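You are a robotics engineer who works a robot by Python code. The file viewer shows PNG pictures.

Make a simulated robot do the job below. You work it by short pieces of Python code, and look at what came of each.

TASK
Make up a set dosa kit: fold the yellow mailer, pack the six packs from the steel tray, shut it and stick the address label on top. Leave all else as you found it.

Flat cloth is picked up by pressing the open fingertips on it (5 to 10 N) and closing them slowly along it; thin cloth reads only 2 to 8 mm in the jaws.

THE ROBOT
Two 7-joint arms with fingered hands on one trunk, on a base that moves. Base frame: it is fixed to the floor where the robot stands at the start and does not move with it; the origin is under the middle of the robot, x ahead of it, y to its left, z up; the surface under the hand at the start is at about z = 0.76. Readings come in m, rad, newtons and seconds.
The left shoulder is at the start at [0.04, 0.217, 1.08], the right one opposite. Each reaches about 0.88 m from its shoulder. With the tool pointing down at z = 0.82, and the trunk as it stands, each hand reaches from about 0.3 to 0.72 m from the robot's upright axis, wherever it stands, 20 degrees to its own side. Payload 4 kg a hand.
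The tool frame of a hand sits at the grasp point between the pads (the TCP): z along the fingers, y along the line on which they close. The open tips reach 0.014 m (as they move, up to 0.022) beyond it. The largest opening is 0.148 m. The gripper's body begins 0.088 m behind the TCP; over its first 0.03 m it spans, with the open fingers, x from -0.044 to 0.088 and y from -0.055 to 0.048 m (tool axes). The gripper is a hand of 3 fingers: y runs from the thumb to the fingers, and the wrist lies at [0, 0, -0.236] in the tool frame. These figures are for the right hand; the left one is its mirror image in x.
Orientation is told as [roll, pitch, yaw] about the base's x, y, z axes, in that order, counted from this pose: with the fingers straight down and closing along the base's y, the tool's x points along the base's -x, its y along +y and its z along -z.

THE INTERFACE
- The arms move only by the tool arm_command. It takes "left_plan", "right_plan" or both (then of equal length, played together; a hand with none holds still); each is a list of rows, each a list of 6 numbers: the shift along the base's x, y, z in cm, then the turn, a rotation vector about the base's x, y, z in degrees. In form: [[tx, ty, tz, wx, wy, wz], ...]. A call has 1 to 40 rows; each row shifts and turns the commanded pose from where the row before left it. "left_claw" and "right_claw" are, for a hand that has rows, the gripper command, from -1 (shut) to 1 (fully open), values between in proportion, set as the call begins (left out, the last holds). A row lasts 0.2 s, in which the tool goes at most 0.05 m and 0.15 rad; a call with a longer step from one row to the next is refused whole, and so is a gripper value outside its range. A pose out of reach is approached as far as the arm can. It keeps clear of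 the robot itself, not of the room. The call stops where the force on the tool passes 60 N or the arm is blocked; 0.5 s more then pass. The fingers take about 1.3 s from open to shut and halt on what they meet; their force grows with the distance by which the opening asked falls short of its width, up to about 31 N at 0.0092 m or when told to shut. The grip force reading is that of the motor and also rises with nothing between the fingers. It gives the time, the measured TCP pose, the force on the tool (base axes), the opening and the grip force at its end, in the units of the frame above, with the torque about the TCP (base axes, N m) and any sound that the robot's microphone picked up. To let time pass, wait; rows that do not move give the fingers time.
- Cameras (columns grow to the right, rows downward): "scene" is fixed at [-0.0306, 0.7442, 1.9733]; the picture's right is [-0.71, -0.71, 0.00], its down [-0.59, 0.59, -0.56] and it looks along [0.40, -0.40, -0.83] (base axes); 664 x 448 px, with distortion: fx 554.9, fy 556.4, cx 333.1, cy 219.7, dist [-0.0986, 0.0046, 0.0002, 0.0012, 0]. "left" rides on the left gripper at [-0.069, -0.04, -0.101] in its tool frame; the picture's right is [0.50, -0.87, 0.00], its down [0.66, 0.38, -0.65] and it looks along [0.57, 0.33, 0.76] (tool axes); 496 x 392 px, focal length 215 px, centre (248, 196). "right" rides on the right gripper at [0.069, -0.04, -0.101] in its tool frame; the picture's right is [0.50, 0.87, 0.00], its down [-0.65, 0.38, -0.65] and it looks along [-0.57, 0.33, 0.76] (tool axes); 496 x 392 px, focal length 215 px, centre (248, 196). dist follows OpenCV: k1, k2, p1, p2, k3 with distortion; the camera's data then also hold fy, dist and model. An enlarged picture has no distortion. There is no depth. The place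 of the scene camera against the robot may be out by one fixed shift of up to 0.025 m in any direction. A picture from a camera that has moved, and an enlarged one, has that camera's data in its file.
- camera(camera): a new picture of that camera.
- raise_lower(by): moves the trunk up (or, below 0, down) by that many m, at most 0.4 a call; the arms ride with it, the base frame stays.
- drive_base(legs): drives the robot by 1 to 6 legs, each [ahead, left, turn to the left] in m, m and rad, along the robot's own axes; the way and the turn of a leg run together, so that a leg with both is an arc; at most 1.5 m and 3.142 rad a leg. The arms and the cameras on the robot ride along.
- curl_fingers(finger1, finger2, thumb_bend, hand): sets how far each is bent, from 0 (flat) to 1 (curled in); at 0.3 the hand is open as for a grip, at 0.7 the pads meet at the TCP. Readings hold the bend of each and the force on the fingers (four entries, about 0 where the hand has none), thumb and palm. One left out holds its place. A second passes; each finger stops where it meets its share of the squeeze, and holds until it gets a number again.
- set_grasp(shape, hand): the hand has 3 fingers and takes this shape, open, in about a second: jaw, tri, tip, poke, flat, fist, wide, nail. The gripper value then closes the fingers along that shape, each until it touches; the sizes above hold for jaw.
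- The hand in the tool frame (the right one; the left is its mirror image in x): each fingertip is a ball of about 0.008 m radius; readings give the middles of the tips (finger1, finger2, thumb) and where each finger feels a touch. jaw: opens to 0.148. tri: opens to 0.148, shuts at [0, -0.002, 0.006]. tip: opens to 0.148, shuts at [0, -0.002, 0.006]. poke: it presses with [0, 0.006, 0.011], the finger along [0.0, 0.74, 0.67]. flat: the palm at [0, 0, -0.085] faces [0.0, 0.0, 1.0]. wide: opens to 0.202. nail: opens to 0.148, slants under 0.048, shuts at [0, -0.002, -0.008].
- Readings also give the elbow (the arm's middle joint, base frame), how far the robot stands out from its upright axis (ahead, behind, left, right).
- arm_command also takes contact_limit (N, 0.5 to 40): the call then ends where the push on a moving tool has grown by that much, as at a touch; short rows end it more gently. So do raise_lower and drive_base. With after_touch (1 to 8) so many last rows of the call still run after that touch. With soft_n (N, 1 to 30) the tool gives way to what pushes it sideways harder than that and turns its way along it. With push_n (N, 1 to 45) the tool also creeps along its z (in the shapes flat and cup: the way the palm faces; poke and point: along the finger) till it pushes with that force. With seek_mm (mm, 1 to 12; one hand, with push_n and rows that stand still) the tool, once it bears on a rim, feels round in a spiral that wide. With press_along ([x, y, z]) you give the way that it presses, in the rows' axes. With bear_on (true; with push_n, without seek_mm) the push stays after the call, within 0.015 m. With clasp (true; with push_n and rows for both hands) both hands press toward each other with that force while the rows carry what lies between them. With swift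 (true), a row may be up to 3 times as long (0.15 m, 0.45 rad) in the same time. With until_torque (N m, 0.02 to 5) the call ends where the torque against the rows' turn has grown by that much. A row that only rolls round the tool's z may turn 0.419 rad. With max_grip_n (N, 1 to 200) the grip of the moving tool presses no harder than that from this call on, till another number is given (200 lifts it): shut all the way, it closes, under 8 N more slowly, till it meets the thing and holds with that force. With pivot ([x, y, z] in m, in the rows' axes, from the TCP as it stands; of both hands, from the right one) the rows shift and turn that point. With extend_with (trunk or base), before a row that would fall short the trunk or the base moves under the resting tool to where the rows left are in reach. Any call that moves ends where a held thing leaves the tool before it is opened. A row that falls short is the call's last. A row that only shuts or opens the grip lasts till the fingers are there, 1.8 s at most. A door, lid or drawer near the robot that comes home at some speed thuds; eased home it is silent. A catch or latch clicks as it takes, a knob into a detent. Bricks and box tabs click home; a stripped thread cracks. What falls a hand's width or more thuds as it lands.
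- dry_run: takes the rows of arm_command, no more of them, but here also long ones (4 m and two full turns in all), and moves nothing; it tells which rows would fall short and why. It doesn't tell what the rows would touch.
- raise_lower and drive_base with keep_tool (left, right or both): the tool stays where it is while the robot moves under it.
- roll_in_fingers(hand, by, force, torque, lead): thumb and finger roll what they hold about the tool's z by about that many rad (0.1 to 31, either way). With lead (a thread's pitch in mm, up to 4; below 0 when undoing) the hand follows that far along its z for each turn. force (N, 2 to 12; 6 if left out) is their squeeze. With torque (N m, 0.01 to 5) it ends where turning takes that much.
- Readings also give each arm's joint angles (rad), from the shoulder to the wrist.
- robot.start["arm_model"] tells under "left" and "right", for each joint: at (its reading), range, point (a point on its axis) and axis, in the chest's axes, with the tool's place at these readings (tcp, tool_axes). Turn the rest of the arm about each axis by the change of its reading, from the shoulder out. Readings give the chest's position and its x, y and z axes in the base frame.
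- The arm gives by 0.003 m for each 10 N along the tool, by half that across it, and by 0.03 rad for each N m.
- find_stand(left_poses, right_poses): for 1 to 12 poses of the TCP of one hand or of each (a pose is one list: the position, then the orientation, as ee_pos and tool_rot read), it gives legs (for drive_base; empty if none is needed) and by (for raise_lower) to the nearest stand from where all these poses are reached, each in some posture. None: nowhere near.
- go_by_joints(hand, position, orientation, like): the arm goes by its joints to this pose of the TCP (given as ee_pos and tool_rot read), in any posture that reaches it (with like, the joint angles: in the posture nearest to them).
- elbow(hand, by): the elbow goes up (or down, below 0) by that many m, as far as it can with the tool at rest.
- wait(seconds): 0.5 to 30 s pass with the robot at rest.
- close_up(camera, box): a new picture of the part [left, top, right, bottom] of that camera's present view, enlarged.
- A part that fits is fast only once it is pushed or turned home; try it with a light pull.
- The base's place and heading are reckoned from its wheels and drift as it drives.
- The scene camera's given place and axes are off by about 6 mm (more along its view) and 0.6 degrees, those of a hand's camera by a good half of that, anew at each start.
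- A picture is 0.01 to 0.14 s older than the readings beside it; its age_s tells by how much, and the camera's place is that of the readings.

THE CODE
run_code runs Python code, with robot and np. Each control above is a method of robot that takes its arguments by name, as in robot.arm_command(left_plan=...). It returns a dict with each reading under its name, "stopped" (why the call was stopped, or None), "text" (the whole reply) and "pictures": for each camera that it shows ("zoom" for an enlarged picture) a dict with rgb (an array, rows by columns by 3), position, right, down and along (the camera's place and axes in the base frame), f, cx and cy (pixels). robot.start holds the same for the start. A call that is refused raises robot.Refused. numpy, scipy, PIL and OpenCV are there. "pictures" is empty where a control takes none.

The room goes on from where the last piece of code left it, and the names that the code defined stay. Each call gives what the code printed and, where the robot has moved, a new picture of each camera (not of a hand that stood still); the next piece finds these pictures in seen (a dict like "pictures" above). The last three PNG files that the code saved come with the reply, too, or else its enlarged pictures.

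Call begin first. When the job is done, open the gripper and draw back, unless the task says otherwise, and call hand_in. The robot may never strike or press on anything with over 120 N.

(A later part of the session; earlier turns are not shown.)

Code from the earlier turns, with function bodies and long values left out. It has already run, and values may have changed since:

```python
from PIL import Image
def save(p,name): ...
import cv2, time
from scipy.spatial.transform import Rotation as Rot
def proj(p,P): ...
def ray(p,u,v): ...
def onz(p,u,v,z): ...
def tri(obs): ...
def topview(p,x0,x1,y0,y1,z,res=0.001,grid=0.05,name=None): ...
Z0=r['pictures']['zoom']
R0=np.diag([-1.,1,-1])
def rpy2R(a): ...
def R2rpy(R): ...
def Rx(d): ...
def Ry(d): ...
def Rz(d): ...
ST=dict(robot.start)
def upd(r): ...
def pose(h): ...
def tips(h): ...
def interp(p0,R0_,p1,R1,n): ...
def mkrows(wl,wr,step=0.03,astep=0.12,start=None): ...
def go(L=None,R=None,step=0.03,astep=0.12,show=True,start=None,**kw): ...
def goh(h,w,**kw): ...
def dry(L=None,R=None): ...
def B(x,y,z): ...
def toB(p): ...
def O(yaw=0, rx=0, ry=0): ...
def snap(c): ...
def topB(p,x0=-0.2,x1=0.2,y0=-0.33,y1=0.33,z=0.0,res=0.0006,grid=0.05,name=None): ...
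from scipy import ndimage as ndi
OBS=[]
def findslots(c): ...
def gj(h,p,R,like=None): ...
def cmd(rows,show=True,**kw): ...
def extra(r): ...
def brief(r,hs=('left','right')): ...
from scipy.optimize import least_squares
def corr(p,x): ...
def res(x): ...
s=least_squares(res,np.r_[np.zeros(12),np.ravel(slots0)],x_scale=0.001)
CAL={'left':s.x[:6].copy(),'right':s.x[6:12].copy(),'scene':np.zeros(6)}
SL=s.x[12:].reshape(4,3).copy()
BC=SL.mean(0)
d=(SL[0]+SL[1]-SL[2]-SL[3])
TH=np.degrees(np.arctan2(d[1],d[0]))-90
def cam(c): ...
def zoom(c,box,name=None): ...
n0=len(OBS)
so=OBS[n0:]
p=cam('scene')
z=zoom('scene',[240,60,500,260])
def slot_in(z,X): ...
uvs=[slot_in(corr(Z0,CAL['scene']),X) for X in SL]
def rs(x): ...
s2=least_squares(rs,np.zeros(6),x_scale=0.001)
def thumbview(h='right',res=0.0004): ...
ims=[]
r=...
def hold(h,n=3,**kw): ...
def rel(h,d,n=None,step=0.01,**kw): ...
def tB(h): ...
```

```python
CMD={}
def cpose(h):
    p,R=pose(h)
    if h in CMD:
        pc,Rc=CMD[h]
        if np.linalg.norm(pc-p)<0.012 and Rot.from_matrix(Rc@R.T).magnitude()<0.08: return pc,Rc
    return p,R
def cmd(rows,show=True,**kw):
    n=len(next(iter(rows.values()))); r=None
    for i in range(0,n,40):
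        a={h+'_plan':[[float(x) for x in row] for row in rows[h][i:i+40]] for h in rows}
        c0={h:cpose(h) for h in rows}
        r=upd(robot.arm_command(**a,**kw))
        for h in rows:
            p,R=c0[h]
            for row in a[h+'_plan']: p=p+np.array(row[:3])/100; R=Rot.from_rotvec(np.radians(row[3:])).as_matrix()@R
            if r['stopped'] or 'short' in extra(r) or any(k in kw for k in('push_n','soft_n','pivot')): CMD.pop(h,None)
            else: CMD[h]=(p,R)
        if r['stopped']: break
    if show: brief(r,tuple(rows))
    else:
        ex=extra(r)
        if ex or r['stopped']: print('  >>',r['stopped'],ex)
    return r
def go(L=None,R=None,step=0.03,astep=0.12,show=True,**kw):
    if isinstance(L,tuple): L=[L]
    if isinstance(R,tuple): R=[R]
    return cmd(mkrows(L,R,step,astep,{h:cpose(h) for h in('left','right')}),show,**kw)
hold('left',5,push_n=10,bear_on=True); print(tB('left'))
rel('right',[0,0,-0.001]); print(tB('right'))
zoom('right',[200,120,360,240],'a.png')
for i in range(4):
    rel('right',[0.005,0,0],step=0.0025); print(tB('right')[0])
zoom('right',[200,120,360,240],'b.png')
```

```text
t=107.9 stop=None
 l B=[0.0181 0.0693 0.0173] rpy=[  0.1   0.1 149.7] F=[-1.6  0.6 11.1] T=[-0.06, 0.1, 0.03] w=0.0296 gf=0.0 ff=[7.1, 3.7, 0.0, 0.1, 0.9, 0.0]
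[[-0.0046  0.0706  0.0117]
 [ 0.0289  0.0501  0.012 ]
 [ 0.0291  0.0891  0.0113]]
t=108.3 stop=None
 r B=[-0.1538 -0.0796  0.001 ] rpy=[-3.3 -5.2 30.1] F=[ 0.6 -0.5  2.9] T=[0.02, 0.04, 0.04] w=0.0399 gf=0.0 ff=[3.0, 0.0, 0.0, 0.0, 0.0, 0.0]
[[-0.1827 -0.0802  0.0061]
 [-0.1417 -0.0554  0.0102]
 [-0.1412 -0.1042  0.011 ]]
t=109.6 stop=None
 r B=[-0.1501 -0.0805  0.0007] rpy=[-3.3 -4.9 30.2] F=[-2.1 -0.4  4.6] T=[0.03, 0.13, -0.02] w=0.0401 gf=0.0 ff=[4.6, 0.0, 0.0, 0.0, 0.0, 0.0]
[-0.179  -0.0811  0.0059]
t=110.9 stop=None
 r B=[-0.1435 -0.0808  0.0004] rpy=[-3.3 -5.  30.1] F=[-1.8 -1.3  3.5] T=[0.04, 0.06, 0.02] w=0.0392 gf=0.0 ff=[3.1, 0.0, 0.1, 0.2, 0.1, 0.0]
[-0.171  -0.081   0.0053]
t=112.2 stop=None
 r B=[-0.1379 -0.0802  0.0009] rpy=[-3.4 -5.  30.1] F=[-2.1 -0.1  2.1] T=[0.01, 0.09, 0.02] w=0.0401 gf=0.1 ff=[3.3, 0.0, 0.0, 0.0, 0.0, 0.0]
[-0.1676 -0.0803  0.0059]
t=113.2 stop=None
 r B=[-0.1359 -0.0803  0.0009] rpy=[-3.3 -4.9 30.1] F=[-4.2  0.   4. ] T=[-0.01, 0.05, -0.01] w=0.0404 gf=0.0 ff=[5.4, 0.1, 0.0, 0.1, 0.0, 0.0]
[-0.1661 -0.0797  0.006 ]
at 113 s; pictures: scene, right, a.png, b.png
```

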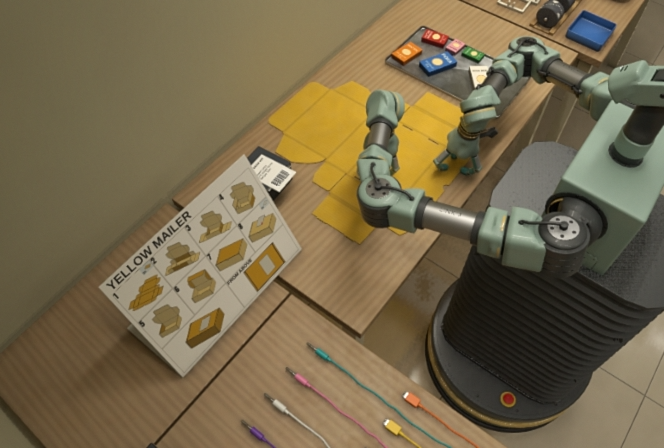

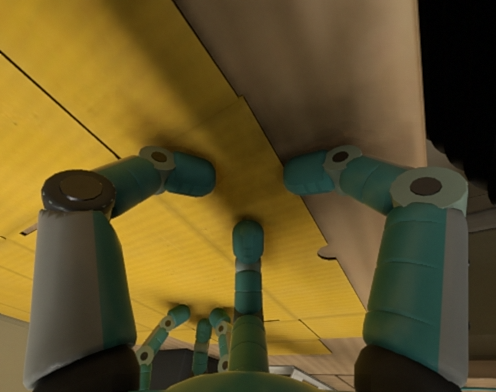

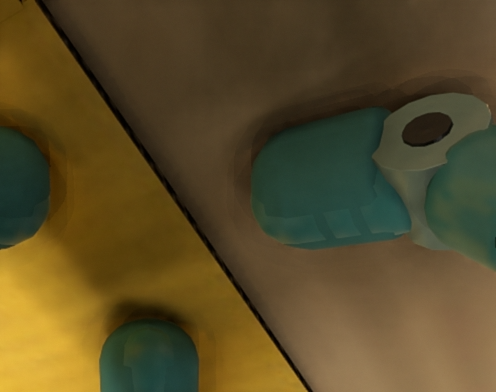

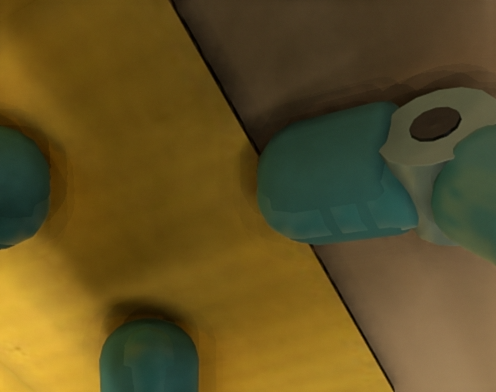

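```python
for i in range(3):
    r=rel('right',[0.002,0,0],step=0.001); print(tB('right')[0],{k:v for k,v in r.items() if 'touch' in k and k.startswith('right')})
zoom('right',[200,120,360,240],'b.png')
print(r['text'])
p=cam('left'); u,v=proj(p,tips('right')[0]); zoom('left',[u-40,v-32,u+40,min(392,v+32)],'a.png')
```

```text
t=114.2 stop=None
 r B=[-0.1327 -0.0808  0.0023] rpy=[-3.3 -4.9 30.2] F=[-6.3 -0.8  5.3] T=[-0.01, 0.1, 0.05] w=0.0396 gf=0.1 ff=[8.2, 0.0, 0.1, 0.0, 0.0, 0.1]
[-0.1618 -0.081   0.0075] {'right_touch': [[0.0211, 0.0117, -0.0021], None, None]}
t=115.3 stop=None
 r B=[-0.1328 -0.081   0.0027] rpy=[-3.  -4.9 30.3] F=[-5.4 -1.1  5.3] T=[-0.02, 0.12, 0.02] w=0.0394 gf=0.1 ff=[4.8, 0.0, 0.0, 0.0, 0.1, 0.0]
[-0.1612 -0.0813  0.0079] {'right_touch': [[0.0198, 0.0122, -0.0032], None, None]}
t=116.5 stop=None
 r B=[-0.13   -0.0801  0.0024] rpy=[-3.2 -4.8 30.4] F=[-7.3 -3.7  4.5] T=[-0.03, 0.13, 0.08] w=0.0400 gf=0.0 ff=[8.7, 0.0, 0.1, 0.1, 0.0, 0.1]
[-0.1597 -0.0808  0.0075] {'right_touch': [[0.0216, 0.0121, -0.0023], None, None]}
time_s: 116.5
left_ee_pos: [0.5671, -0.0216, 0.7785]
left_tool_rot: [-0.001, 0.005, 2.736]
left_contact_force: [2.5, 0.5, 9.5]
left_still pressing with: 10
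left_torque: [-0.07, 0.05, 0.05]
left_grip_width: 0.0287
left_gripper_force: 0.1
left_shape: jaw
left_bend: [0.63, 0.62, 0.62]
left_finger forces: [4.7, 3.9, 0.0, 0.0, 1.1, 0.1]
left_fingertips: [[-0.0191, 0.0107, 0.0058], [0.0197, 0.0124, 0.0054], [-0.0009, -0.0225, 0.006]]
left_touch: [[-0.0172, 0.0104, 0.0144], [0.0189, 0.0109, 0.0149], [-0.0017, -0.0246, 0.015]]
left_joint angles: [1.393, 0.314, -1.475, 1.435, -2.374, 1.927, 1.524]
left_elbow: [0.3844, 0.1911, 1.0169]
right_ee_pos: [0.4382, -0.1877, 0.7639]
right_tool_rot: [-0.056, -0.083, 0.653]
right_contact_force: [-6.8, -4.6, 4.5]
right_torque: [-0.03, 0.13, 0.08]
right_grip_width: 0.04
right_gripper_force: 0.0
right_shape: nail
right_bend: [0.63, 0.64, 0.53]
right_finger forces: [8.7, 0.0, 0.1, 0.1, 0.0, 0.1]
right_fingertips: [[0.0255, 0.014, -0.008], [-0.0234, 0.0145, -0.008], [0.0005, -0.0281, -0.0085]]
right_touch: [[0.0216, 0.0121, -0.0023], -, -]
right_joint angles: [1.29, 0.487, -1.508, 2.155, -2.604, 2.046, 2.005]
right_elbow: [0.4418, -0.4667, 0.9868]
right joints allow a turn about the tool's z of: [1.222, -5.76]
trunk travel left (down, up): [-0.247, 0.259]
robot x, y, heading: [0.0351, -0.157, 0.123]
stands out: [0.602, 0.276, 0.369, 0.422]
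chest position: [0.0373, -0.1551, 1.0767]
chest axes: [[0.9919, 0.1273, -0.0028], [-0.1273, 0.9919, 0.0005], [0.0028, -0.0001, 1.0]]
Traceback (most recent call last):
  File "code19", line 6, in <module>
    p=cam('left'); u,v=proj(p,tips('right')[0]); zoom('left',[u-40,v-32,u+40,min(392,v+32)],'a.png')
                                                 ~~~~^^^^^^^^^^^^^^^^^^^^^^^^^^^^^^^^^^^^^^^^^^^^^^^
  File "code15", line 9, in zoom
    z=robot.close_up(camera=c,box=[int(x) for x in box])['pictures']['zoom']
      ~~~~~~~~~~~~~~^^^^^^^^^^^^^^^^^^^^^^^^^^^^^^^^^^^^
Refused: -94 is not a number from 0 to 496
at 116 s; pictures: scene, right, b.png
```

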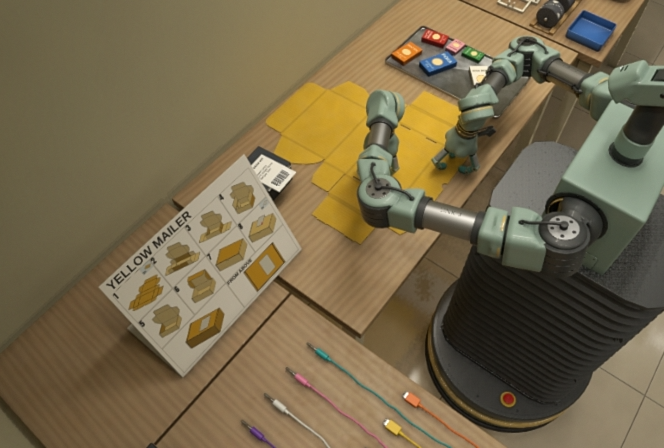

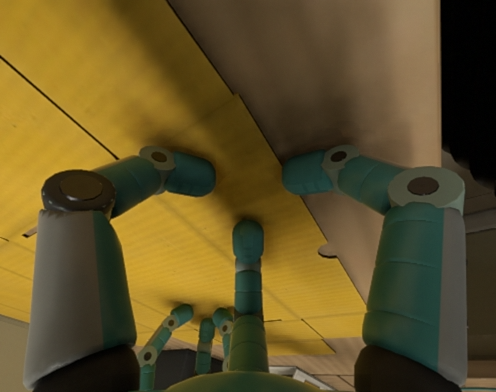

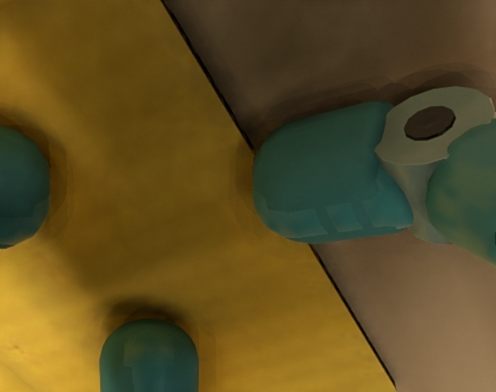

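```python
def zoomat(c,X,s=40,name=None):
    p=cam(c); H,W=p['rgb'].shape[:2]; u,v=proj(p,X); sv=s*H/W
    u=np.clip(u,s,W-s); v=np.clip(v,sv,H-sv)
    return zoom(c,[u-s,v-sv,u+s,v+sv],name)
def touchB(h):
    p,R=pose(h); return [None if t is None else np.round(toB(p+R@np.array(t)),4) for t in ST.get(h+'_touch',[None]*3)]
def upd(r):
    for h in('left','right'):
        if h+'_ee_pos' in r: ST.pop(h+'_touch',None)
    for k,v in r.items():
        if k!='pictures': ST[k]=v
    return r
rel('right',[-0.02,0,0.015],show=False)
for tilt in [-6,0]:
    go(R=(B(-0.205,-0.08,0.012),O(30,0,tilt)),show=False)
    rel('right',[0,0,-0.02],step=0.002,contact_limit=2.5,show=False)
    print(tilt,tB('right'),ST['right_fingertips'],ST.get('right_touch'),touchB('right'),ST['right_finger forces'])
    rel('right',[0,0,0.012],show=False)
```

```text
>> stopped in row 11 (right hand): the force on the tool changed by as much as was asked; the commanded pose now lies on the row's line, as far along as the tool got stopped in row 11 (right hand): the force on the tool changed by as much as was asked; the commanded pose now lies on the row's line, as far along as the tool got
-6 [[-0.2329 -0.08    0.0018]
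 [-0.1927 -0.0566  0.0062]
 [-0.1922 -0.1054  0.0066]] [[0.0233, 0.0144, -0.0079], [-0.0234, 0.0145, -0.008], [0.0005, -0.0281, -0.0085]] [None, [-0.0173, 0.016, 0.0002], None] [None, array([-0.1978, -0.0583, -0.0026]), None] [0.0, 1.0, 0.0, 0.0, 0.0, 0.0]
  >> stopped in row 10 (right hand): the force on the tool changed by as much as was asked; the commanded pose now lies on the row's line, as far along as the tool got stopped in row 10 (right hand): the force on the tool changed by as much as was asked; the commanded pose now lies on the row's line, as far along as the tool got
0 [[-0.2323 -0.0782  0.006 ]
 [-0.1917 -0.0556  0.0067]
 [-0.1919 -0.1019  0.0063]] [[0.0233, 0.0144, -0.0079], [-0.0232, 0.0137, -0.0085], [0.0, -0.0263, -0.008]] [None, [-0.0185, 0.0143, -0.0004], [-0.0006, -0.0266, 0.0]] [None, array([-0.196 , -0.0575, -0.0014]), array([-0.1912, -0.1018, -0.0017])] [0.0, 1.0, 0.0, 0.1, 1.0, 0.0]
at 127 s; pictures: scene, right
```

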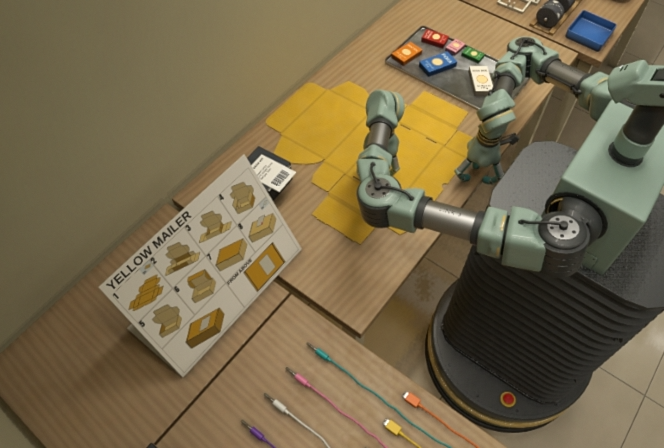

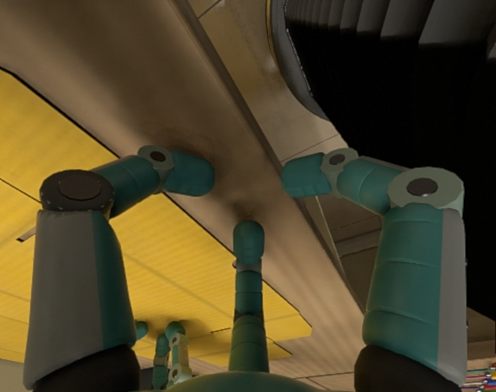

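```python
BC[2]=0.760
SLB=np.array([[0.0444,0.1212,0.0033],[-0.0444,0.1212,0.0033],[0.0444,-0.1212,0.0033],[-0.0444,-0.1212,0.0033]])
def slotpts(c,tol=0.025):
    p=cam(c); H,W=p['rgb'].shape[:2]; out=[]
    for i,Xb in enumerate(SLB):
        X=B(*Xb); u,v=proj(p,X); d=np.linalg.norm(X-p['position']); s=max(14,p['f']*0.04/d)
        if not(s*0.5<u<W-s*0.5 and s*0.5<v<H-s*0.5): continue
        z=corr(robot.close_up(camera=c,box=[int(a) for a in[max(0,u-s),max(0,v-s),min(W,u+s),min(H,v+s)]])['pictures']['zoom'],CAL[c])
        im=z['rgb'].astype(float); yel=ndi.gaussian_filter(im[...,0]-im[...,2],1); med=np.percentile(yel,60)
        if med<50: continue
        lab,n=ndi.label(yel<0.62*med)
        for k in range(1,n+1):
            vv,uu=np.nonzero(lab==k)
            if len(uu)<80 or len(uu)>40000 or uu.min()==0 or vv.min()==0 or uu.max()==im.shape[1]-1 or vv.max()==im.shape[0]-1: continue
            o=np.array([onz(z,a,b,X[2]) for a,b in zip(uu[::11],vv[::11])]); q=toB(o)
            L=np.ptp(q[:,0]);Wd=np.ptp(q[:,1]); m=o.mean(0)
            if 0.028<L<0.04 and Wd<0.012 and np.linalg.norm(m-X)<tol: out.append((i,m))
    return out
def fitbox(pts):
    global BC,TH
    def f(x): return np.concatenate([(Rz(x[2])@SLB[i])[:2]+x[:2]-m[:2] for i,m in pts]+[[(x[2]-TH)*1e-6]])
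    s=least_squares(f,[BC[0],BC[1],TH]); print('slots',[i for i,m in pts],'shift',np.round(toB([s.x[0],s.x[1],BC[2]])[:2],4),'dth %.2f'%(s.x[2]-TH),'res',np.round(np.abs(s.fun).max(),4))
    BC=np.array([s.x[0],s.x[1],BC[2]]);TH=s.x[2]
def blank(): Image.new('RGB',(4,4)).save('z.png')
go(R=(B(-0.15,-0.08,0.06),O(30,0,-8)),show=False)
fitbox(slotpts('left')+slotpts('right'))
rel('left',[0,0,0.02],show=False)
go(L=(B(0.01,0.07,0.03),O(150)),left_claw=0.2,show=False)
rel('left',[0,0,-0.02],step=0.003,contact_limit=3,show=False)
hold('left',5,push_n=20,bear_on=True); print(tB('left'))
topB(cam('left'),z=0.003,name='a.png')
```

```text
slots [0, 2] shift [0.0056 0.0017] dth 1.50 res 0.001
  >> stopped in row 5 (left hand): the force on the tool changed by as much as was asked; the commanded pose now lies on the row's line, as far along as the tool got stopped in row 5 (left hand): the force on the tool changed by as much as was asked; the commanded pose now lies on the row's line, as far along as the tool got
t=133.3 stop=None
 l B=[0.0102 0.0704 0.0179] rpy=[  0.5   0.1 150.2] F=[-1.4  2.7 23. ] T=[-0.33, 0.16, 0.01] w=0.0899 gf=0.0 ff=[10.3, 10.0, 0.0, 0.0, 2.1, 0.0]
[[-0.042   0.0704  0.0122]
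 [ 0.037   0.0255  0.0121]
 [ 0.0357  0.1159  0.0116]]
at 133 s; pictures: scene, right, left, a.png
```

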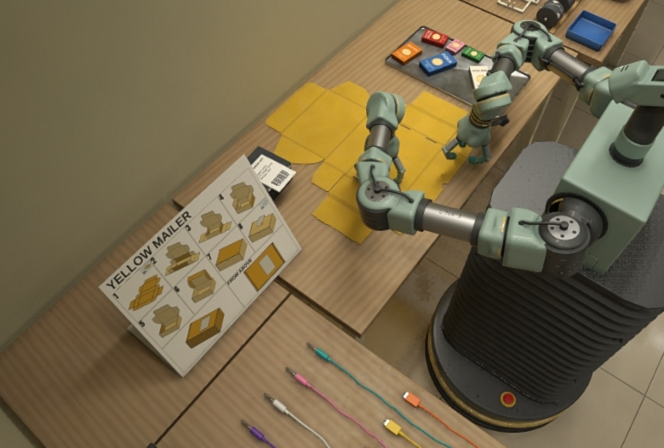

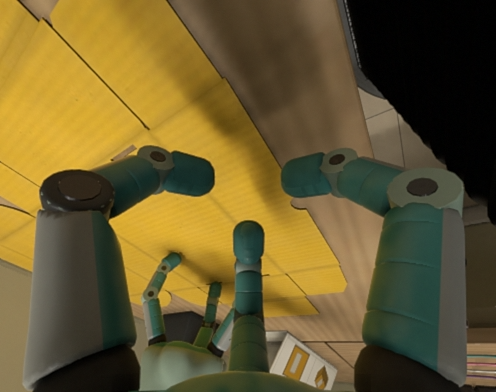

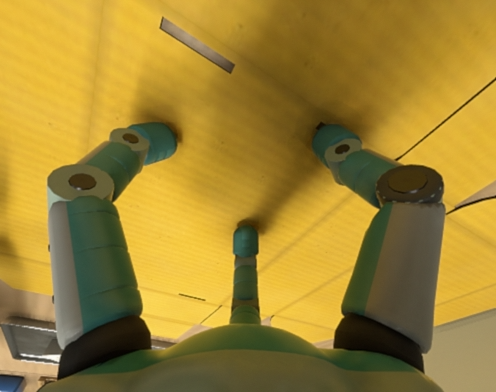

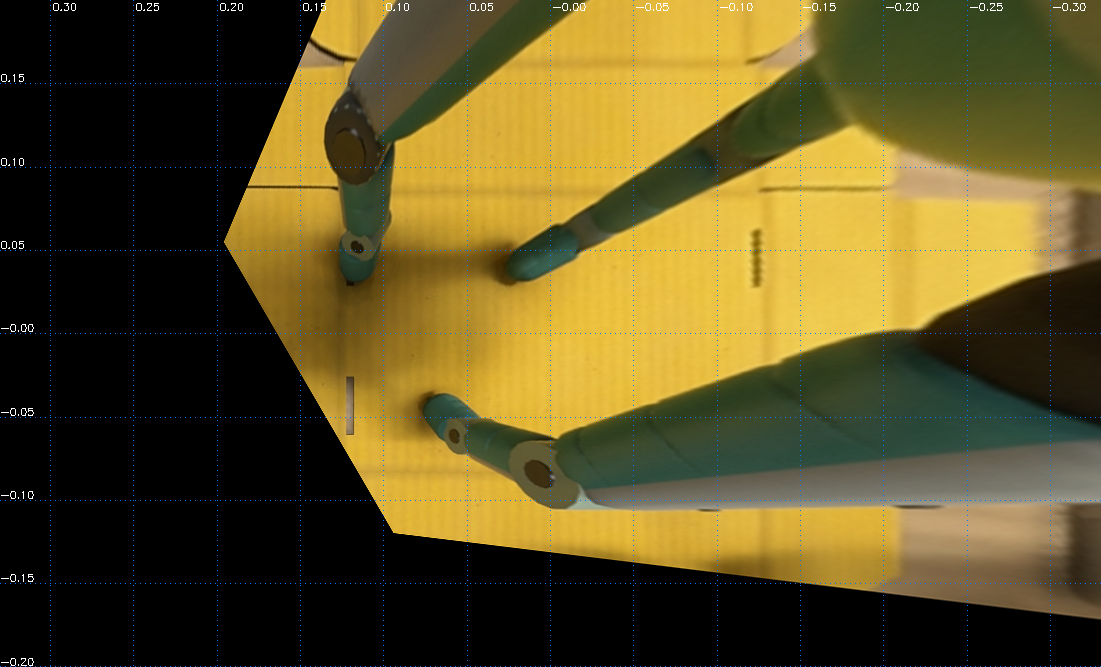

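```python
def at(h,i,Xb,R,loc=None):
    loc=np.array(ST[h+'_fingertips'][i]) if loc is None else np.array(loc)
    return (B(*Xb)-R@loc,R)
def extra(r):
    known=('time_s','left_','right_','trunk travel','robot x','stands out','chest ','left joints allow','right joints allow','stopped in row')
    return ' | '.join(l for l in r['text'].split('\n') if not l.startswith(known))
F1=np.array([0.0238,0.014,-0.008])
go(R=at('right',0,(-0.178,-0.04,0.016),O(30,0,-8),F1),show=False)
rel('right',[0,0,-0.012],step=0.001,contact_limit=1.5); print(tB('right'))
rel('right',[0,0,0.001]); print(tB('right'))
rel('right',[0.02,0,0],step=0.001,contact_limit=4); print(tB('right'),touchB('right'))
```

```text
t=137.8 stop=stopped in row 12 (right hand): the force on the tool changed by as much as was asked; the commanded pose now lies on the row's line, as far along as the tool got
 r B=[-0.1498 -0.0407  0.0028] rpy=[-4.2 -6.6 30.4] F=[ 0.1 -0.2  2.2] T=[0.01, 0.06, 0.0] w=0.0403 gf=0.0 ff=[1.3, 0.0, 0.0, 0.0, 0.0, 0.1]
[[-0.178  -0.0399  0.0069]
 [-0.1379 -0.0171  0.0129]
 [-0.1375 -0.065   0.0126]]
t=138.7 stop=None
 r B=[-0.1491 -0.0417  0.0047] rpy=[-4.2 -6.6 30.4] F=[-0.9 -0.7  0.7] T=[0.0, 0.06, 0.05] w=0.0398 gf=0.1 ff=[0.9, 0.0, 0.1, 0.0, 0.0, 0.1]
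[[-0.1773 -0.0409  0.0088]
 [-0.1371 -0.0182  0.0148]
 [-0.1367 -0.066   0.0145]]
t=143.0 stop=stopped in row 19 (right hand): the force on the tool changed by as much as was asked; the commanded pose now lies on the row's line, as far along as the tool got
 r B=[-0.1369 -0.0415  0.0047] rpy=[-4.2 -6.6 30.4] F=[-3.6 -0.1  1.3] T=[-0.01, 0.01, -0.03] w=0.0403 gf=0.1 ff=[3.8, 0.1, 0.0, 0.0, 0.0, 0.0]
[[-0.1673 -0.0406  0.0087]
 [-0.125  -0.018   0.0148]
 [-0.1245 -0.0659  0.0145]] [array([-0.1613, -0.0409,  0.0025]), None, None]
at 143 s; pictures: scene, right
```

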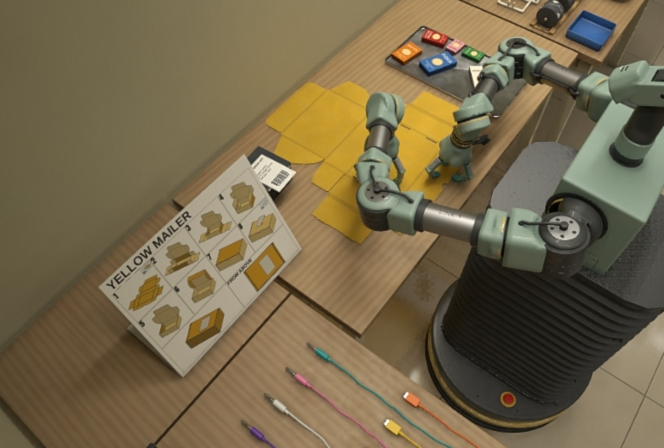

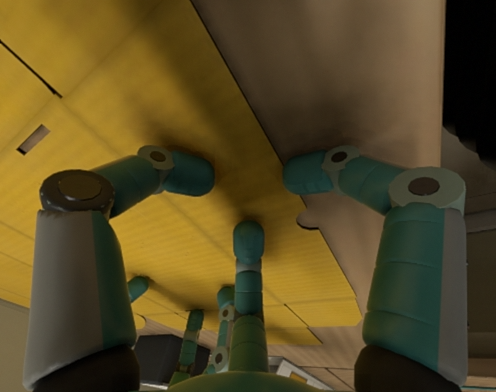

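```python
def tilt_about(h,piv_world,axisB,deg,shiftB=(0,0,0),n=3,**kw):
    p,R=cpose(h); rows=[]; ax=Rz(TH)@np.array(axisB,float); sh=Rz(TH)@np.array(shiftB,float); p0=p.copy(); prev=p
    for k in range(1,n+1):
        Q=Rot.from_rotvec(ax*np.radians(deg)*k/n).as_matrix(); q=piv_world+Q@(p0-piv_world)+sh*k/n
        rows.append(list((q-prev)*100)+list(ax*deg/n)); prev=q
    return cmd({h:rows},**kw)
rel('right',[0.001,0,0]); 
for i in range(4):
    tilt_about('right',tips('right')[0],[0,1,0],-4,[0.0004,0,0.0006]); print(tB('right')[0],touchB('right')[0])
zoom('right',[200,120,360,240],'b.png')
```

```text
t=143.7 stop=None
 r B=[-0.1369 -0.041   0.0045] rpy=[-4.2 -6.5 30.4] F=[-4.2  0.7  0.6] T=[-0.01, 0.06, -0.04] w=0.0403 gf=0.1 ff=[4.8, 0.1, 0.1, 0.0, 0.1, 0.0]
t=144.9 stop=None
 r B=[-0.1359 -0.0418  0.0056] rpy=[ -6.2 -10.   30.7] F=[-5.5 -0.2  1.8] T=[0.01, 0.07, -0.02] w=0.0407 gf=0.0 ff=[6.6, 0.1, 0.0, 0.1, 0.1, 0.0]
[-0.1657 -0.0429  0.0068] [-0.1597 -0.0409  0.0004]
t=146.2 stop=None
 r B=[-0.1353 -0.0412  0.0091] rpy=[ -8.3 -13.4  31.1] F=[-5.8 -0.7 -0.3] T=[0.0, 0.05, 0.08] w=0.0403 gf=0.0 ff=[6.0, 0.0, 0.0, 0.0, 0.0, 0.0]
[-0.1646 -0.0426  0.01  ] [-0.1584 -0.0379  0.0021]
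t=147.5 stop=None
 r B=[-0.1354 -0.0428  0.0109] rpy=[-10.4 -16.8  31.5] F=[-6.8 -1.3 -0.9] T=[-0.02, 0.02, 0.07] w=0.0406 gf=0.0 ff=[6.4, 0.0, 0.0, 0.0, 0.0, 0.0]
[-0.1656 -0.0438  0.0086] [-0.1585 -0.0385  0.002 ]
t=148.8 stop=None
 r B=[-0.1357 -0.0421  0.0135] rpy=[-12.7 -20.1  32.3] F=[-7.9 -0.7 -0.1] T=[-0.02, 0.14, 0.02] w=0.0406 gf=0.1 ff=[8.3, 0.0, 0.1, 0.0, 0.0, 0.0]
[-0.1649 -0.0416  0.0097] [-0.158  -0.0385  0.0035]
at 149 s; pictures: scene, right, b.png
```

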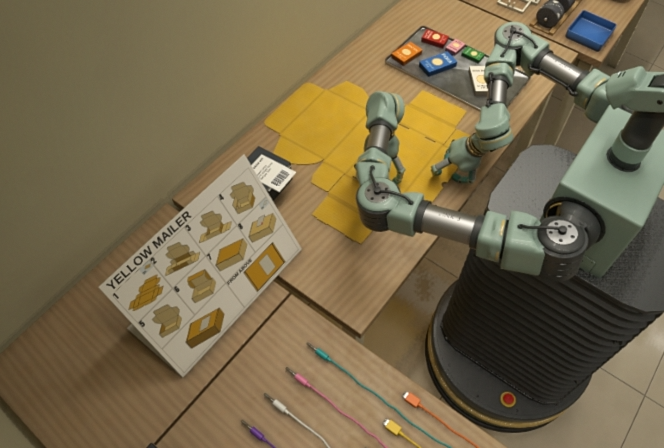

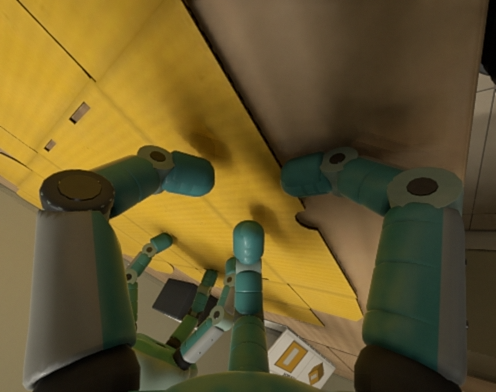

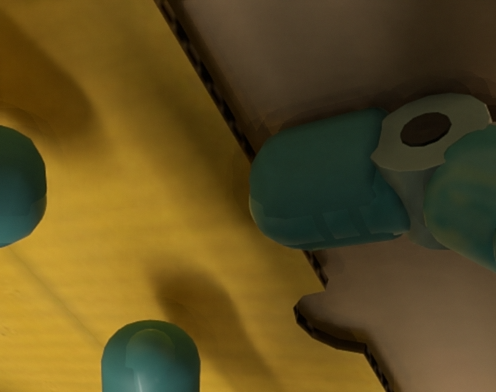

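```python
for i in range(4):
    rel('right',[0.0003,0,0.002],n=2); print(tB('right')[0],touchB('right')[0])
zoom('right',[200,120,360,240],'b.png')
```

```text
t=149.6 stop=None
 r B=[-0.137  -0.0438  0.0152] rpy=[-12.6 -20.2  32.5] F=[-7.1 -1.9 -1. ] T=[-0.02, 0.07, 0.03] w=0.0406 gf=0.0 ff=[7.6, 0.0, 0.0, 0.0, 0.0, 0.0]
[-0.1663 -0.0434  0.0113] [-0.1586 -0.0404  0.0061]
t=150.3 stop=None
 r B=[-0.1364 -0.0435  0.0178] rpy=[-12.7 -20.2  32.5] F=[-7.1 -1.3 -1.4] T=[-0.03, 0.03, 0.05] w=0.0403 gf=0.1 ff=[7.7, 0.0, 0.1, 0.0, 0.1, 0.0]
[-0.1656 -0.0431  0.0139] [-0.1582 -0.0409  0.0079]
t=151.2 stop=None
 r B=[-0.1347 -0.0423  0.0185] rpy=[-12.7 -20.2  32.5] F=[-8.2 -1.5 -1.3] T=[-0.08, 0.02, 0.09] w=0.0403 gf=0.1 ff=[7.2, 0.0, 0.0, 0.1, 0.0, 0.0]
[-0.1645 -0.0433  0.0152] [-0.1572 -0.0386  0.0089]
t=152.2 stop=None
 r B=[-0.1361 -0.0423  0.0195] rpy=[-12.7 -20.2  32.5] F=[-7.2 -0.9 -1.6] T=[0.01, 0.02, 0.02] w=0.0403 gf=0.0 ff=[6.6, 0.0, 0.1, 0.1, 0.0, 0.1]
[-0.1648 -0.0429  0.0157] [-0.1574 -0.0387  0.0097]
at 152 s; pictures: scene, right, b.png
```

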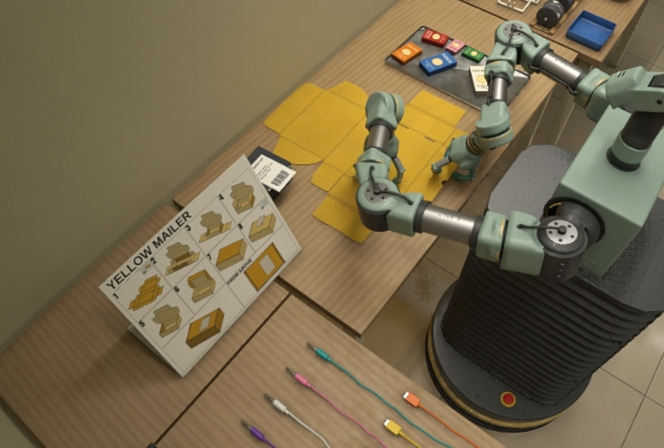

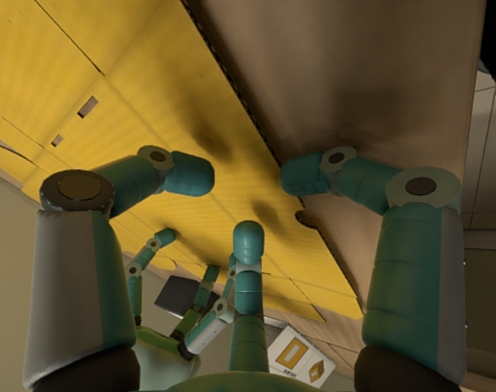

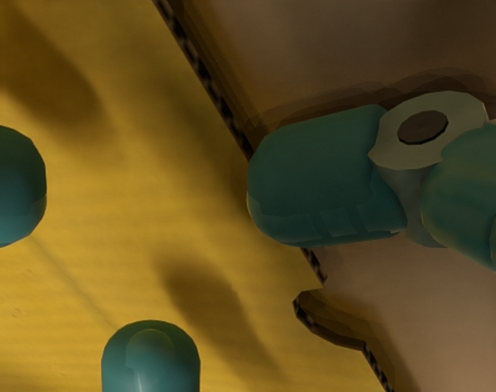

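```python
def FB(h): return np.array(ST[h+'_contact_force'])@Rz(TH)
hinge=np.array([-0.0845,0.002]); Lw=0.0745; th=5.5
for k,dth in enumerate([4,4,5,5,6,7,8]):
    F=FB('right'); t=np.radians(th); Fr=-(F[0]*np.cos(t)-F[2]*np.sin(t)); Fp=-(F[0]*np.sin(t)+F[2]*np.cos(t))
    want=7 if th<15 else 5 if th<28 else 3
    dr=np.clip((Fr-want)*0.00025,-0.0008,0.0008)
    t2=np.radians(th+dth)
    d=Lw*np.array([-np.cos(t2)+np.cos(t),0,np.sin(t2)-np.sin(t)])+dr*np.array([-np.cos(t2),0,np.sin(t2)])
    rel('right',d,n=3,show=False); th+=dth
    print('th %.0f before Fr %.1f Fp %.1f'%(th,Fr,Fp),tB('right')[0],touchB('right')[0],np.round(FB('right'),1))
```

```text
th 10 before Fr 7.0 Fp 2.3 [-0.1575 -0.0417  0.0251] None [0.4 1.1 0.5]
th 14 before Fr -0.3 Fp -0.6 [-0.159  -0.0421  0.0273] None [ 0.4  0.1 -0.8]
th 18 before Fr -0.6 Fp 0.7 [-0.157  -0.043   0.0332] None [-0.3 -0.2 -0.2]
th 24 before Fr 0.2 Fp 0.3 [-0.1522 -0.043   0.039 ] None [ 0.6 -1.  -1. ]
th 30 before Fr -0.9 Fp 0.7 [-0.1473 -0.0418  0.0446] None [ 0.8 -0.2 -0.2]
th 36 before Fr -0.8 Fp -0.2 [-0.1435 -0.0423  0.0527] None [-0.8  0.4 -0.4]
th 44 before Fr 0.4 Fp 0.8 [-0.1368 -0.04    0.0606] None [-1.2 -0.5  0.2]
at 161 s; pictures: scene, right
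```

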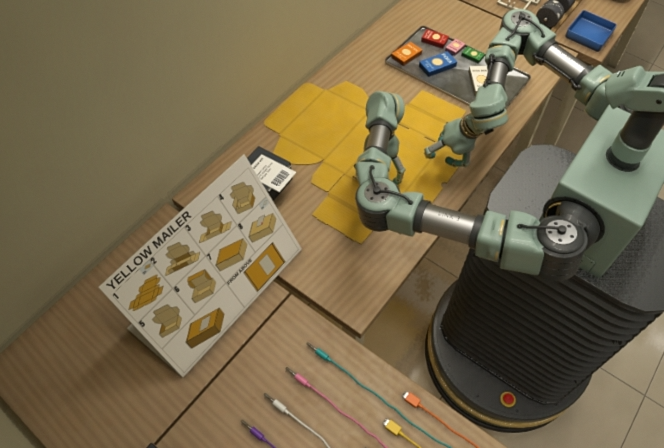

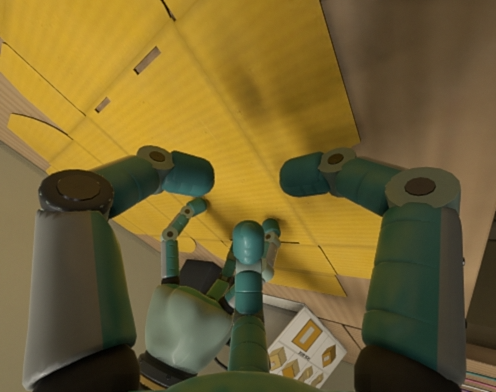

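```python
PK=np.array([0,0.003,0.0052])
def OT(yaw,n,tilt): # top of the hand leans toward direction n (box frame) by tilt degrees
    n=np.array([n[0],n[1],0.]); n/=np.linalg.norm(n); ax=np.cross([0,0,1],n)
    return Rz(TH)@Rot.from_rotvec(ax*np.radians(tilt)).as_matrix()@Rz(yaw)@R0
def pk(Xb,R): return (B(*Xb)-R@PK,R)
def Fm(h,n=3):
    r=hold(h,n,show=False); return FB(h)
def edge_roll(h,E,n,yaw,t0=18,t1=-27,push=4.5):
    n=np.array([n[0],n[1],0.]); n/=np.linalg.norm(n); E=np.array([E[0],E[1],0.])
    goh(h,pk(E-n*0.016+[0,0,0.014],OT(yaw,n,t0)),show=False)
    rel(h,[0,0,-0.012],step=0.001,contact_limit=1.5,show=False); print('table',tB(h)[2],np.round(FB(h),1))
    rel(h,[0,0,0.0008],show=False)
    r=rel(h,n*0.022,step=0.001,contact_limit=push,show=False); print('edge',tB(h)[2],touchB(h)[2],np.round(FB(h),1))
    if not r['stopped']: return False
    k=int(round((t0-t1)/9))
    for i in range(k):
        p,R=cpose(h); Fn=-FB(h)@n
        tilt_about(h,p+R@PK,np.cross([0,0,1],n),(t1-t0)/k,n*np.clip((7-Fn)*0.00015,-0.0006,0.0005),n=3,show=False)
        print(' roll',tB(h)[2],touchB(h)[2],np.round(FB(h),1))
    return True
def cmd(rows,show=True,**kw):
    n=len(next(iter(rows.values()))); r=None
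    for i in range(0,n,40):
        a={h+'_plan':[[float(x) for x in row] for row in rows[h][i:i+40]] for h in rows}
        c0={h:cpose(h) for h in rows}
        r=upd(robot.arm_command(**a,**kw))
        for h in rows:
            p,R=c0[h]
            for row in a[h+'_plan']: p=p+np.array(row[:3])/100; R=Rot.from_rotvec(np.radians(row[3:])).as_matrix()@R
            if r['stopped'] or 'short' in extra(r) or any(k in kw for k in('push_n','soft_n','pivot')): CMD.pop(h,None)
            else: CMD[h]=(p,R)
        if r['stopped']: break
    if show: brief(r,tuple(rows))
    else:
        ex=extra(r); s=r['stopped']
        if s and 'changed by as much as was asked' in s: s=None
        if ex or s: print('  >>',s,ex)
    return r
go(R=(B(-0.16,-0.06,0.09),O(0)),show=False)
upd(robot.set_grasp(shape='poke',hand='right'))
fitbox(slotpts('left')+slotpts('right'))
edge_roll('right',(-0.161,-0.035),(1,0),-30)
print(ST['right_joint angles'])
```

```text
slots [1, 2, 1, 2, 3] shift [ 0.0039 -0.0011] dth 0.65 res 0.0014
table [-0.1772 -0.0364  0.009 ] [-0.5  0.8  1.9]
edge [-0.1639 -0.0366  0.0117] [-0.162  -0.0382  0.0013] [-1.7 -0.6  0.7]
 roll [-0.1646 -0.0368  0.0113] [-0.1614 -0.0391  0.0012] [-6.3 -0.6 -0.8]
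 roll [-0.1655 -0.0378  0.0109] [-0.1612 -0.0396  0.0018] [-7.4 -1.7  0.3]
 roll [-0.1651 -0.0369  0.0106] [-0.1596 -0.0384  0.0017] [-6.9 -2.8  0.6]
  >> None right hand out of reach, approached as far as the arm can: row 2 (row 2: joint 5, 7 at its end (1 is at the shoulder); short by 0.001 m and 0.052 rad)
 roll [-0.164  -0.0396  0.0099] [-0.1571 -0.0409  0.0025] [-8.1 -1.2 -0.6]
 roll [-0.1625 -0.0401  0.0102] [-0.1566 -0.0417  0.003 ] [-9.8 -1.9 -0.1]
[1.258, 0.361, -1.436, 2.278, -2.841, 2.313, 3.035]
at 179 s; pictures: scene, right, 283_zoom.png, 284_zoom.png, 285_zoom.png
```

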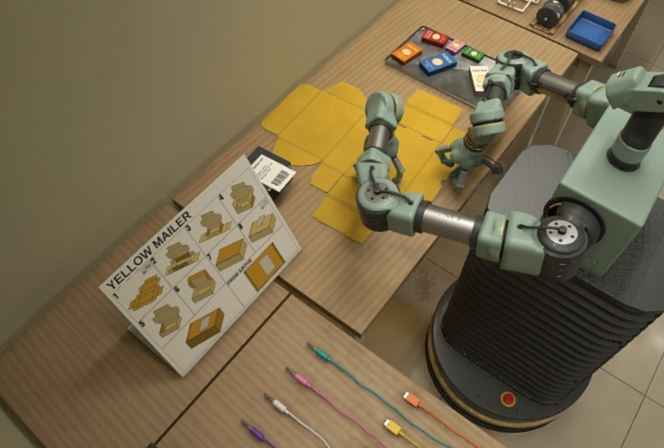

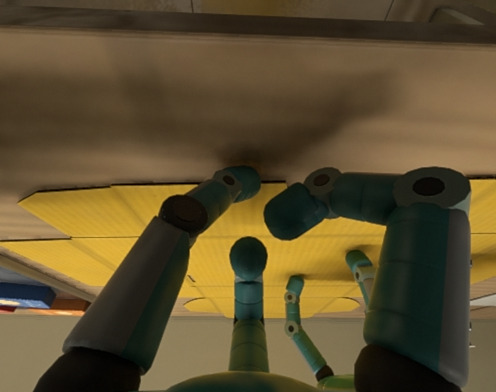

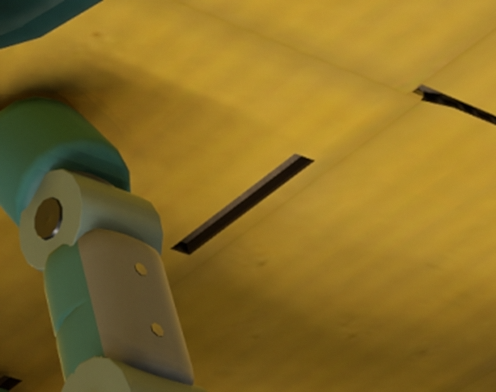

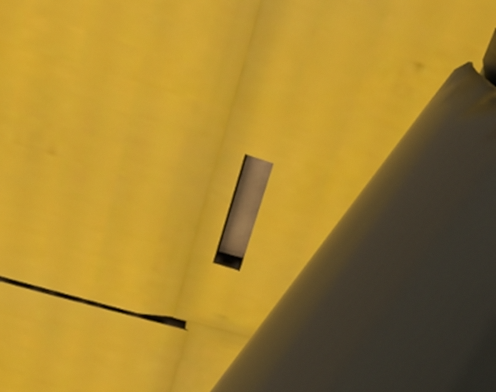

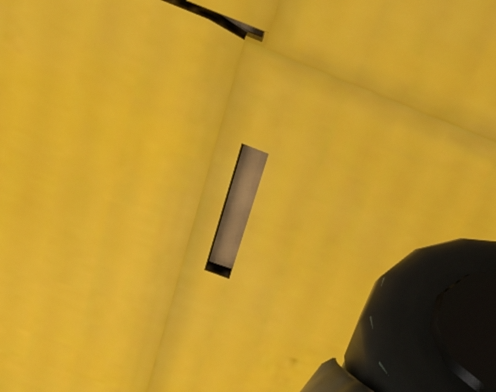

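```python
rel('right',[-0.012,0,0.0],show=False)
go(R=(B(-0.16,-0.08,0.10),O(20)),show=False)
upd(robot.set_grasp(shape='jaw',hand='right'))
r=upd(robot.curl_fingers(hand='right',thumb_bend=0.92)); print(r['right_fingertips'])
z=zoomat('right',tips('right')[2],55); im=z['rgb'].copy(); u,v=proj(z,tips('right')[2]); d=np.linalg.norm(tips('right')[2]-z['position'])
cv2.circle(im,(int(u),int(v)),int(z['f']*0.008/d),(255,0,0),1); Image.fromarray(im).save('a.png'); print(z['f']/d/1000,'px/mm')
upd(robot.curl_fingers(hand='right',thumb_bend=0.3))
r=upd(robot.curl_fingers(hand='right',finger2=0.7)); 
z=zoomat('right',tips('right')[1],55); im=z['rgb'].copy(); u,v=proj(z,tips('right')[1]); d=np.linalg.norm(tips('right')[1]-z['position'])
cv2.circle(im,(int(u),int(v)),int(z['f']*0.008/d),(255,0,0),1); Image.fromarray(im).save('b.png'); print(z['f']/d/1000,'px/mm')
upd(robot.set_grasp(shape='jaw',hand='right'))
z=zoomat('scene',tips('right')[1],35,'c.png')
```

```text
>> None right hand out of reach, approached as far as the arm can: row 2 (row 2: joint 5, 7 at its end (1 is at the shoulder); short by 0.007 m and 0.0 rad)
[[0.0713, 0.0411, 0.0058], [-0.071, 0.0411, 0.0059], [-0.0002, 0.0224, -0.0243]]
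8.225067216506304 px/mm
7.1138164642614035 px/mm
at 188 s; pictures: scene, right, a.png, b.png, c.png
```

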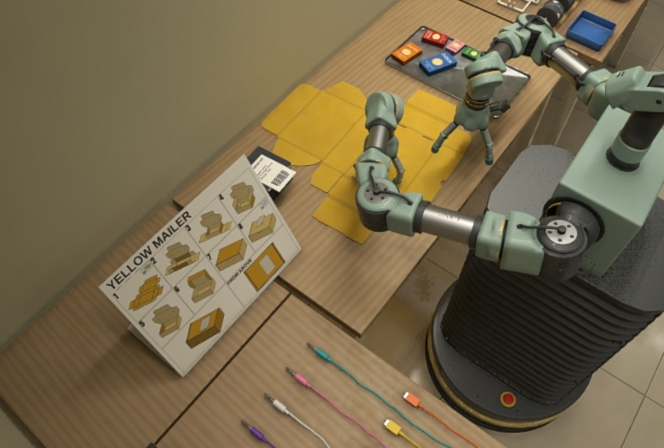

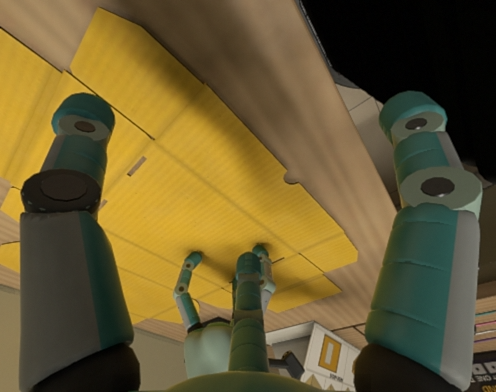

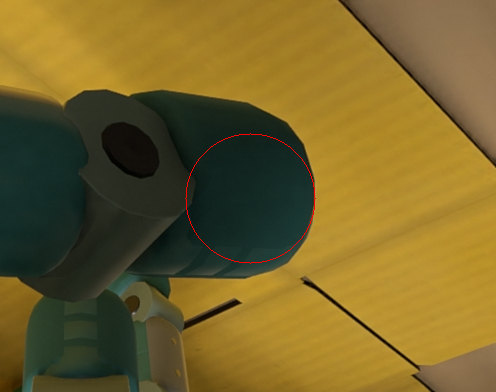

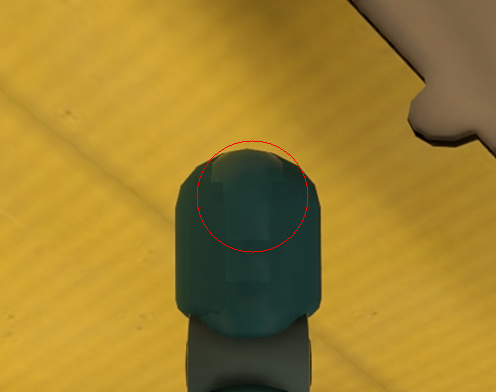

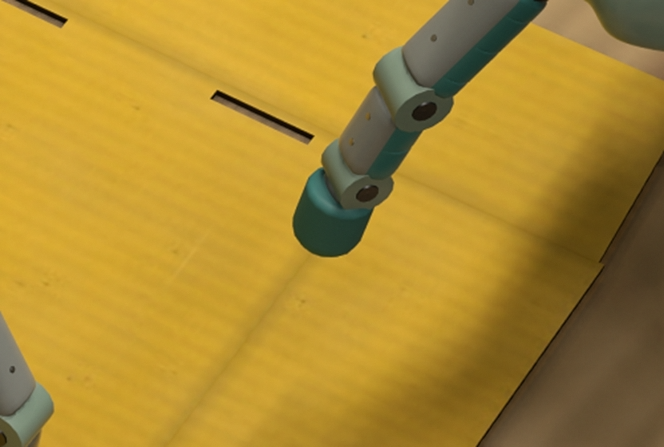

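```python
rel('left',[0,0,0.03],show=False)
go(L=(B(-0.02,0.15,0.12),O(150)),R=(B(-0.1,-0.15,0.15),O(20)),show=False)
fitbox(slotpts('left')+slotpts('right'))
topB(cam('right'),-0.3,0.1,z=0.0,name='a.png')
r=upd(robot.drive_base(legs=[[-0.07,0.03,0]])); print(r['robot x, y, heading'],r['stopped']); CMD.clear()
fitbox(slotpts('left')+slotpts('right'))
print(BC,TH)
blank()
```

```text
slots [0, 1, 2, 3, 0, 1, 2, 3] shift [0.0035 0.0004] dth 1.47 res 0.0005
[-0.0385, -0.1338, 0.128] None
slots [0, 1, 3, 1, 2, 3] shift [ 0.0004 -0.0003] dth -0.03 res 0.0012
[ 0.5706 -0.0897  0.76  ] 10.62432397820503
at 193 s; pictures: scene, right, left, a.png
```

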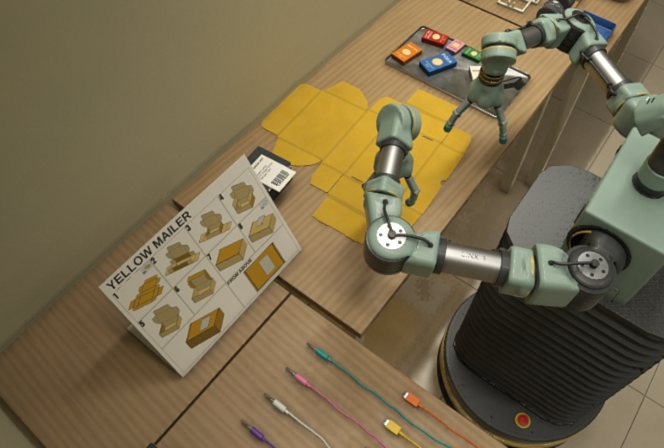

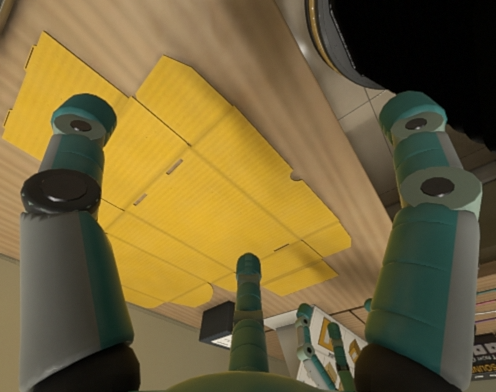

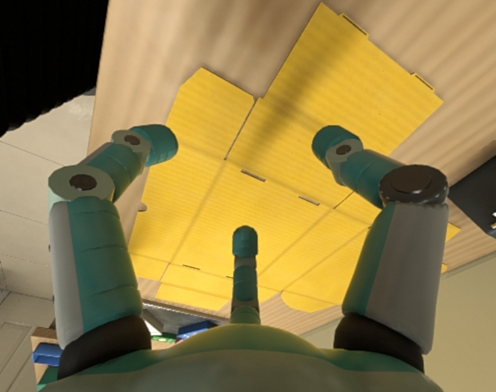

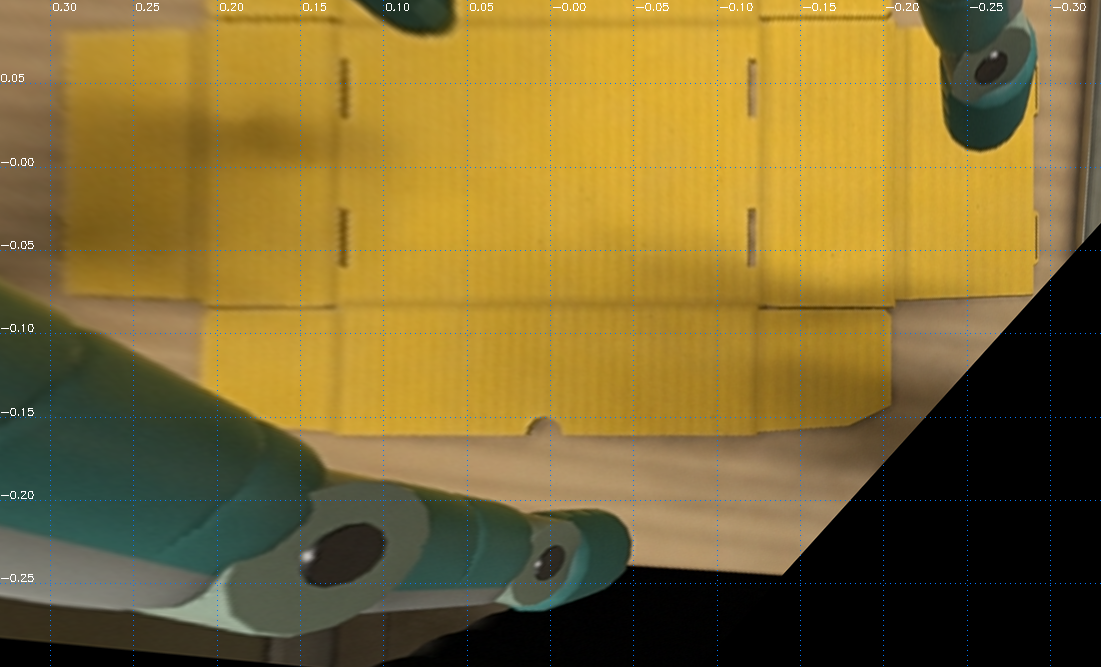

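```python
go(L=(B(0.02,0.04,0.03),O(150)),R=(B(-0.2,-0.22,0.15),O(20)),show=False)
rel('left',[0,0,-0.02],step=0.002,contact_limit=3,show=False)
hold('left',4,push_n=7,show=False)
n=14; d=Rz(TH)@np.array([-0.11,0.04,0])/n*100
cmd({'left':[list(d)+[0,0,-3.3/n]]*n},push_n=7)
BC=BC+Rz(TH)@np.array([-0.11,0.04,0]); TH-=3.3
fitbox(slotpts('left')+slotpts('right')); print(BC,TH,tB('left')); blank()
```

```text
t=202.7 stop=None
 l B=[-0.0868  0.0801  0.0175] rpy=[  0.3  -0.1 146.9] F=[ 2.4 -0.6  6.1] T=[-0.06, 0.29, 0.06] w=0.0880 gf=0.1 ff=[5.9, 0.0, 0.1, 0.0, 0.1, 0.1]
slots [] shift [0. 0.] dth 0.00 res 0.0
[ 0.4551 -0.0706  0.76  ] 7.3243239782050304 [[-0.0329  0.0412  0.0113]
 [ 0.0457 -0.0031  0.0118]
 [ 0.0465  0.0868  0.0115]]
at 203 s; pictures: scene, right, left
```

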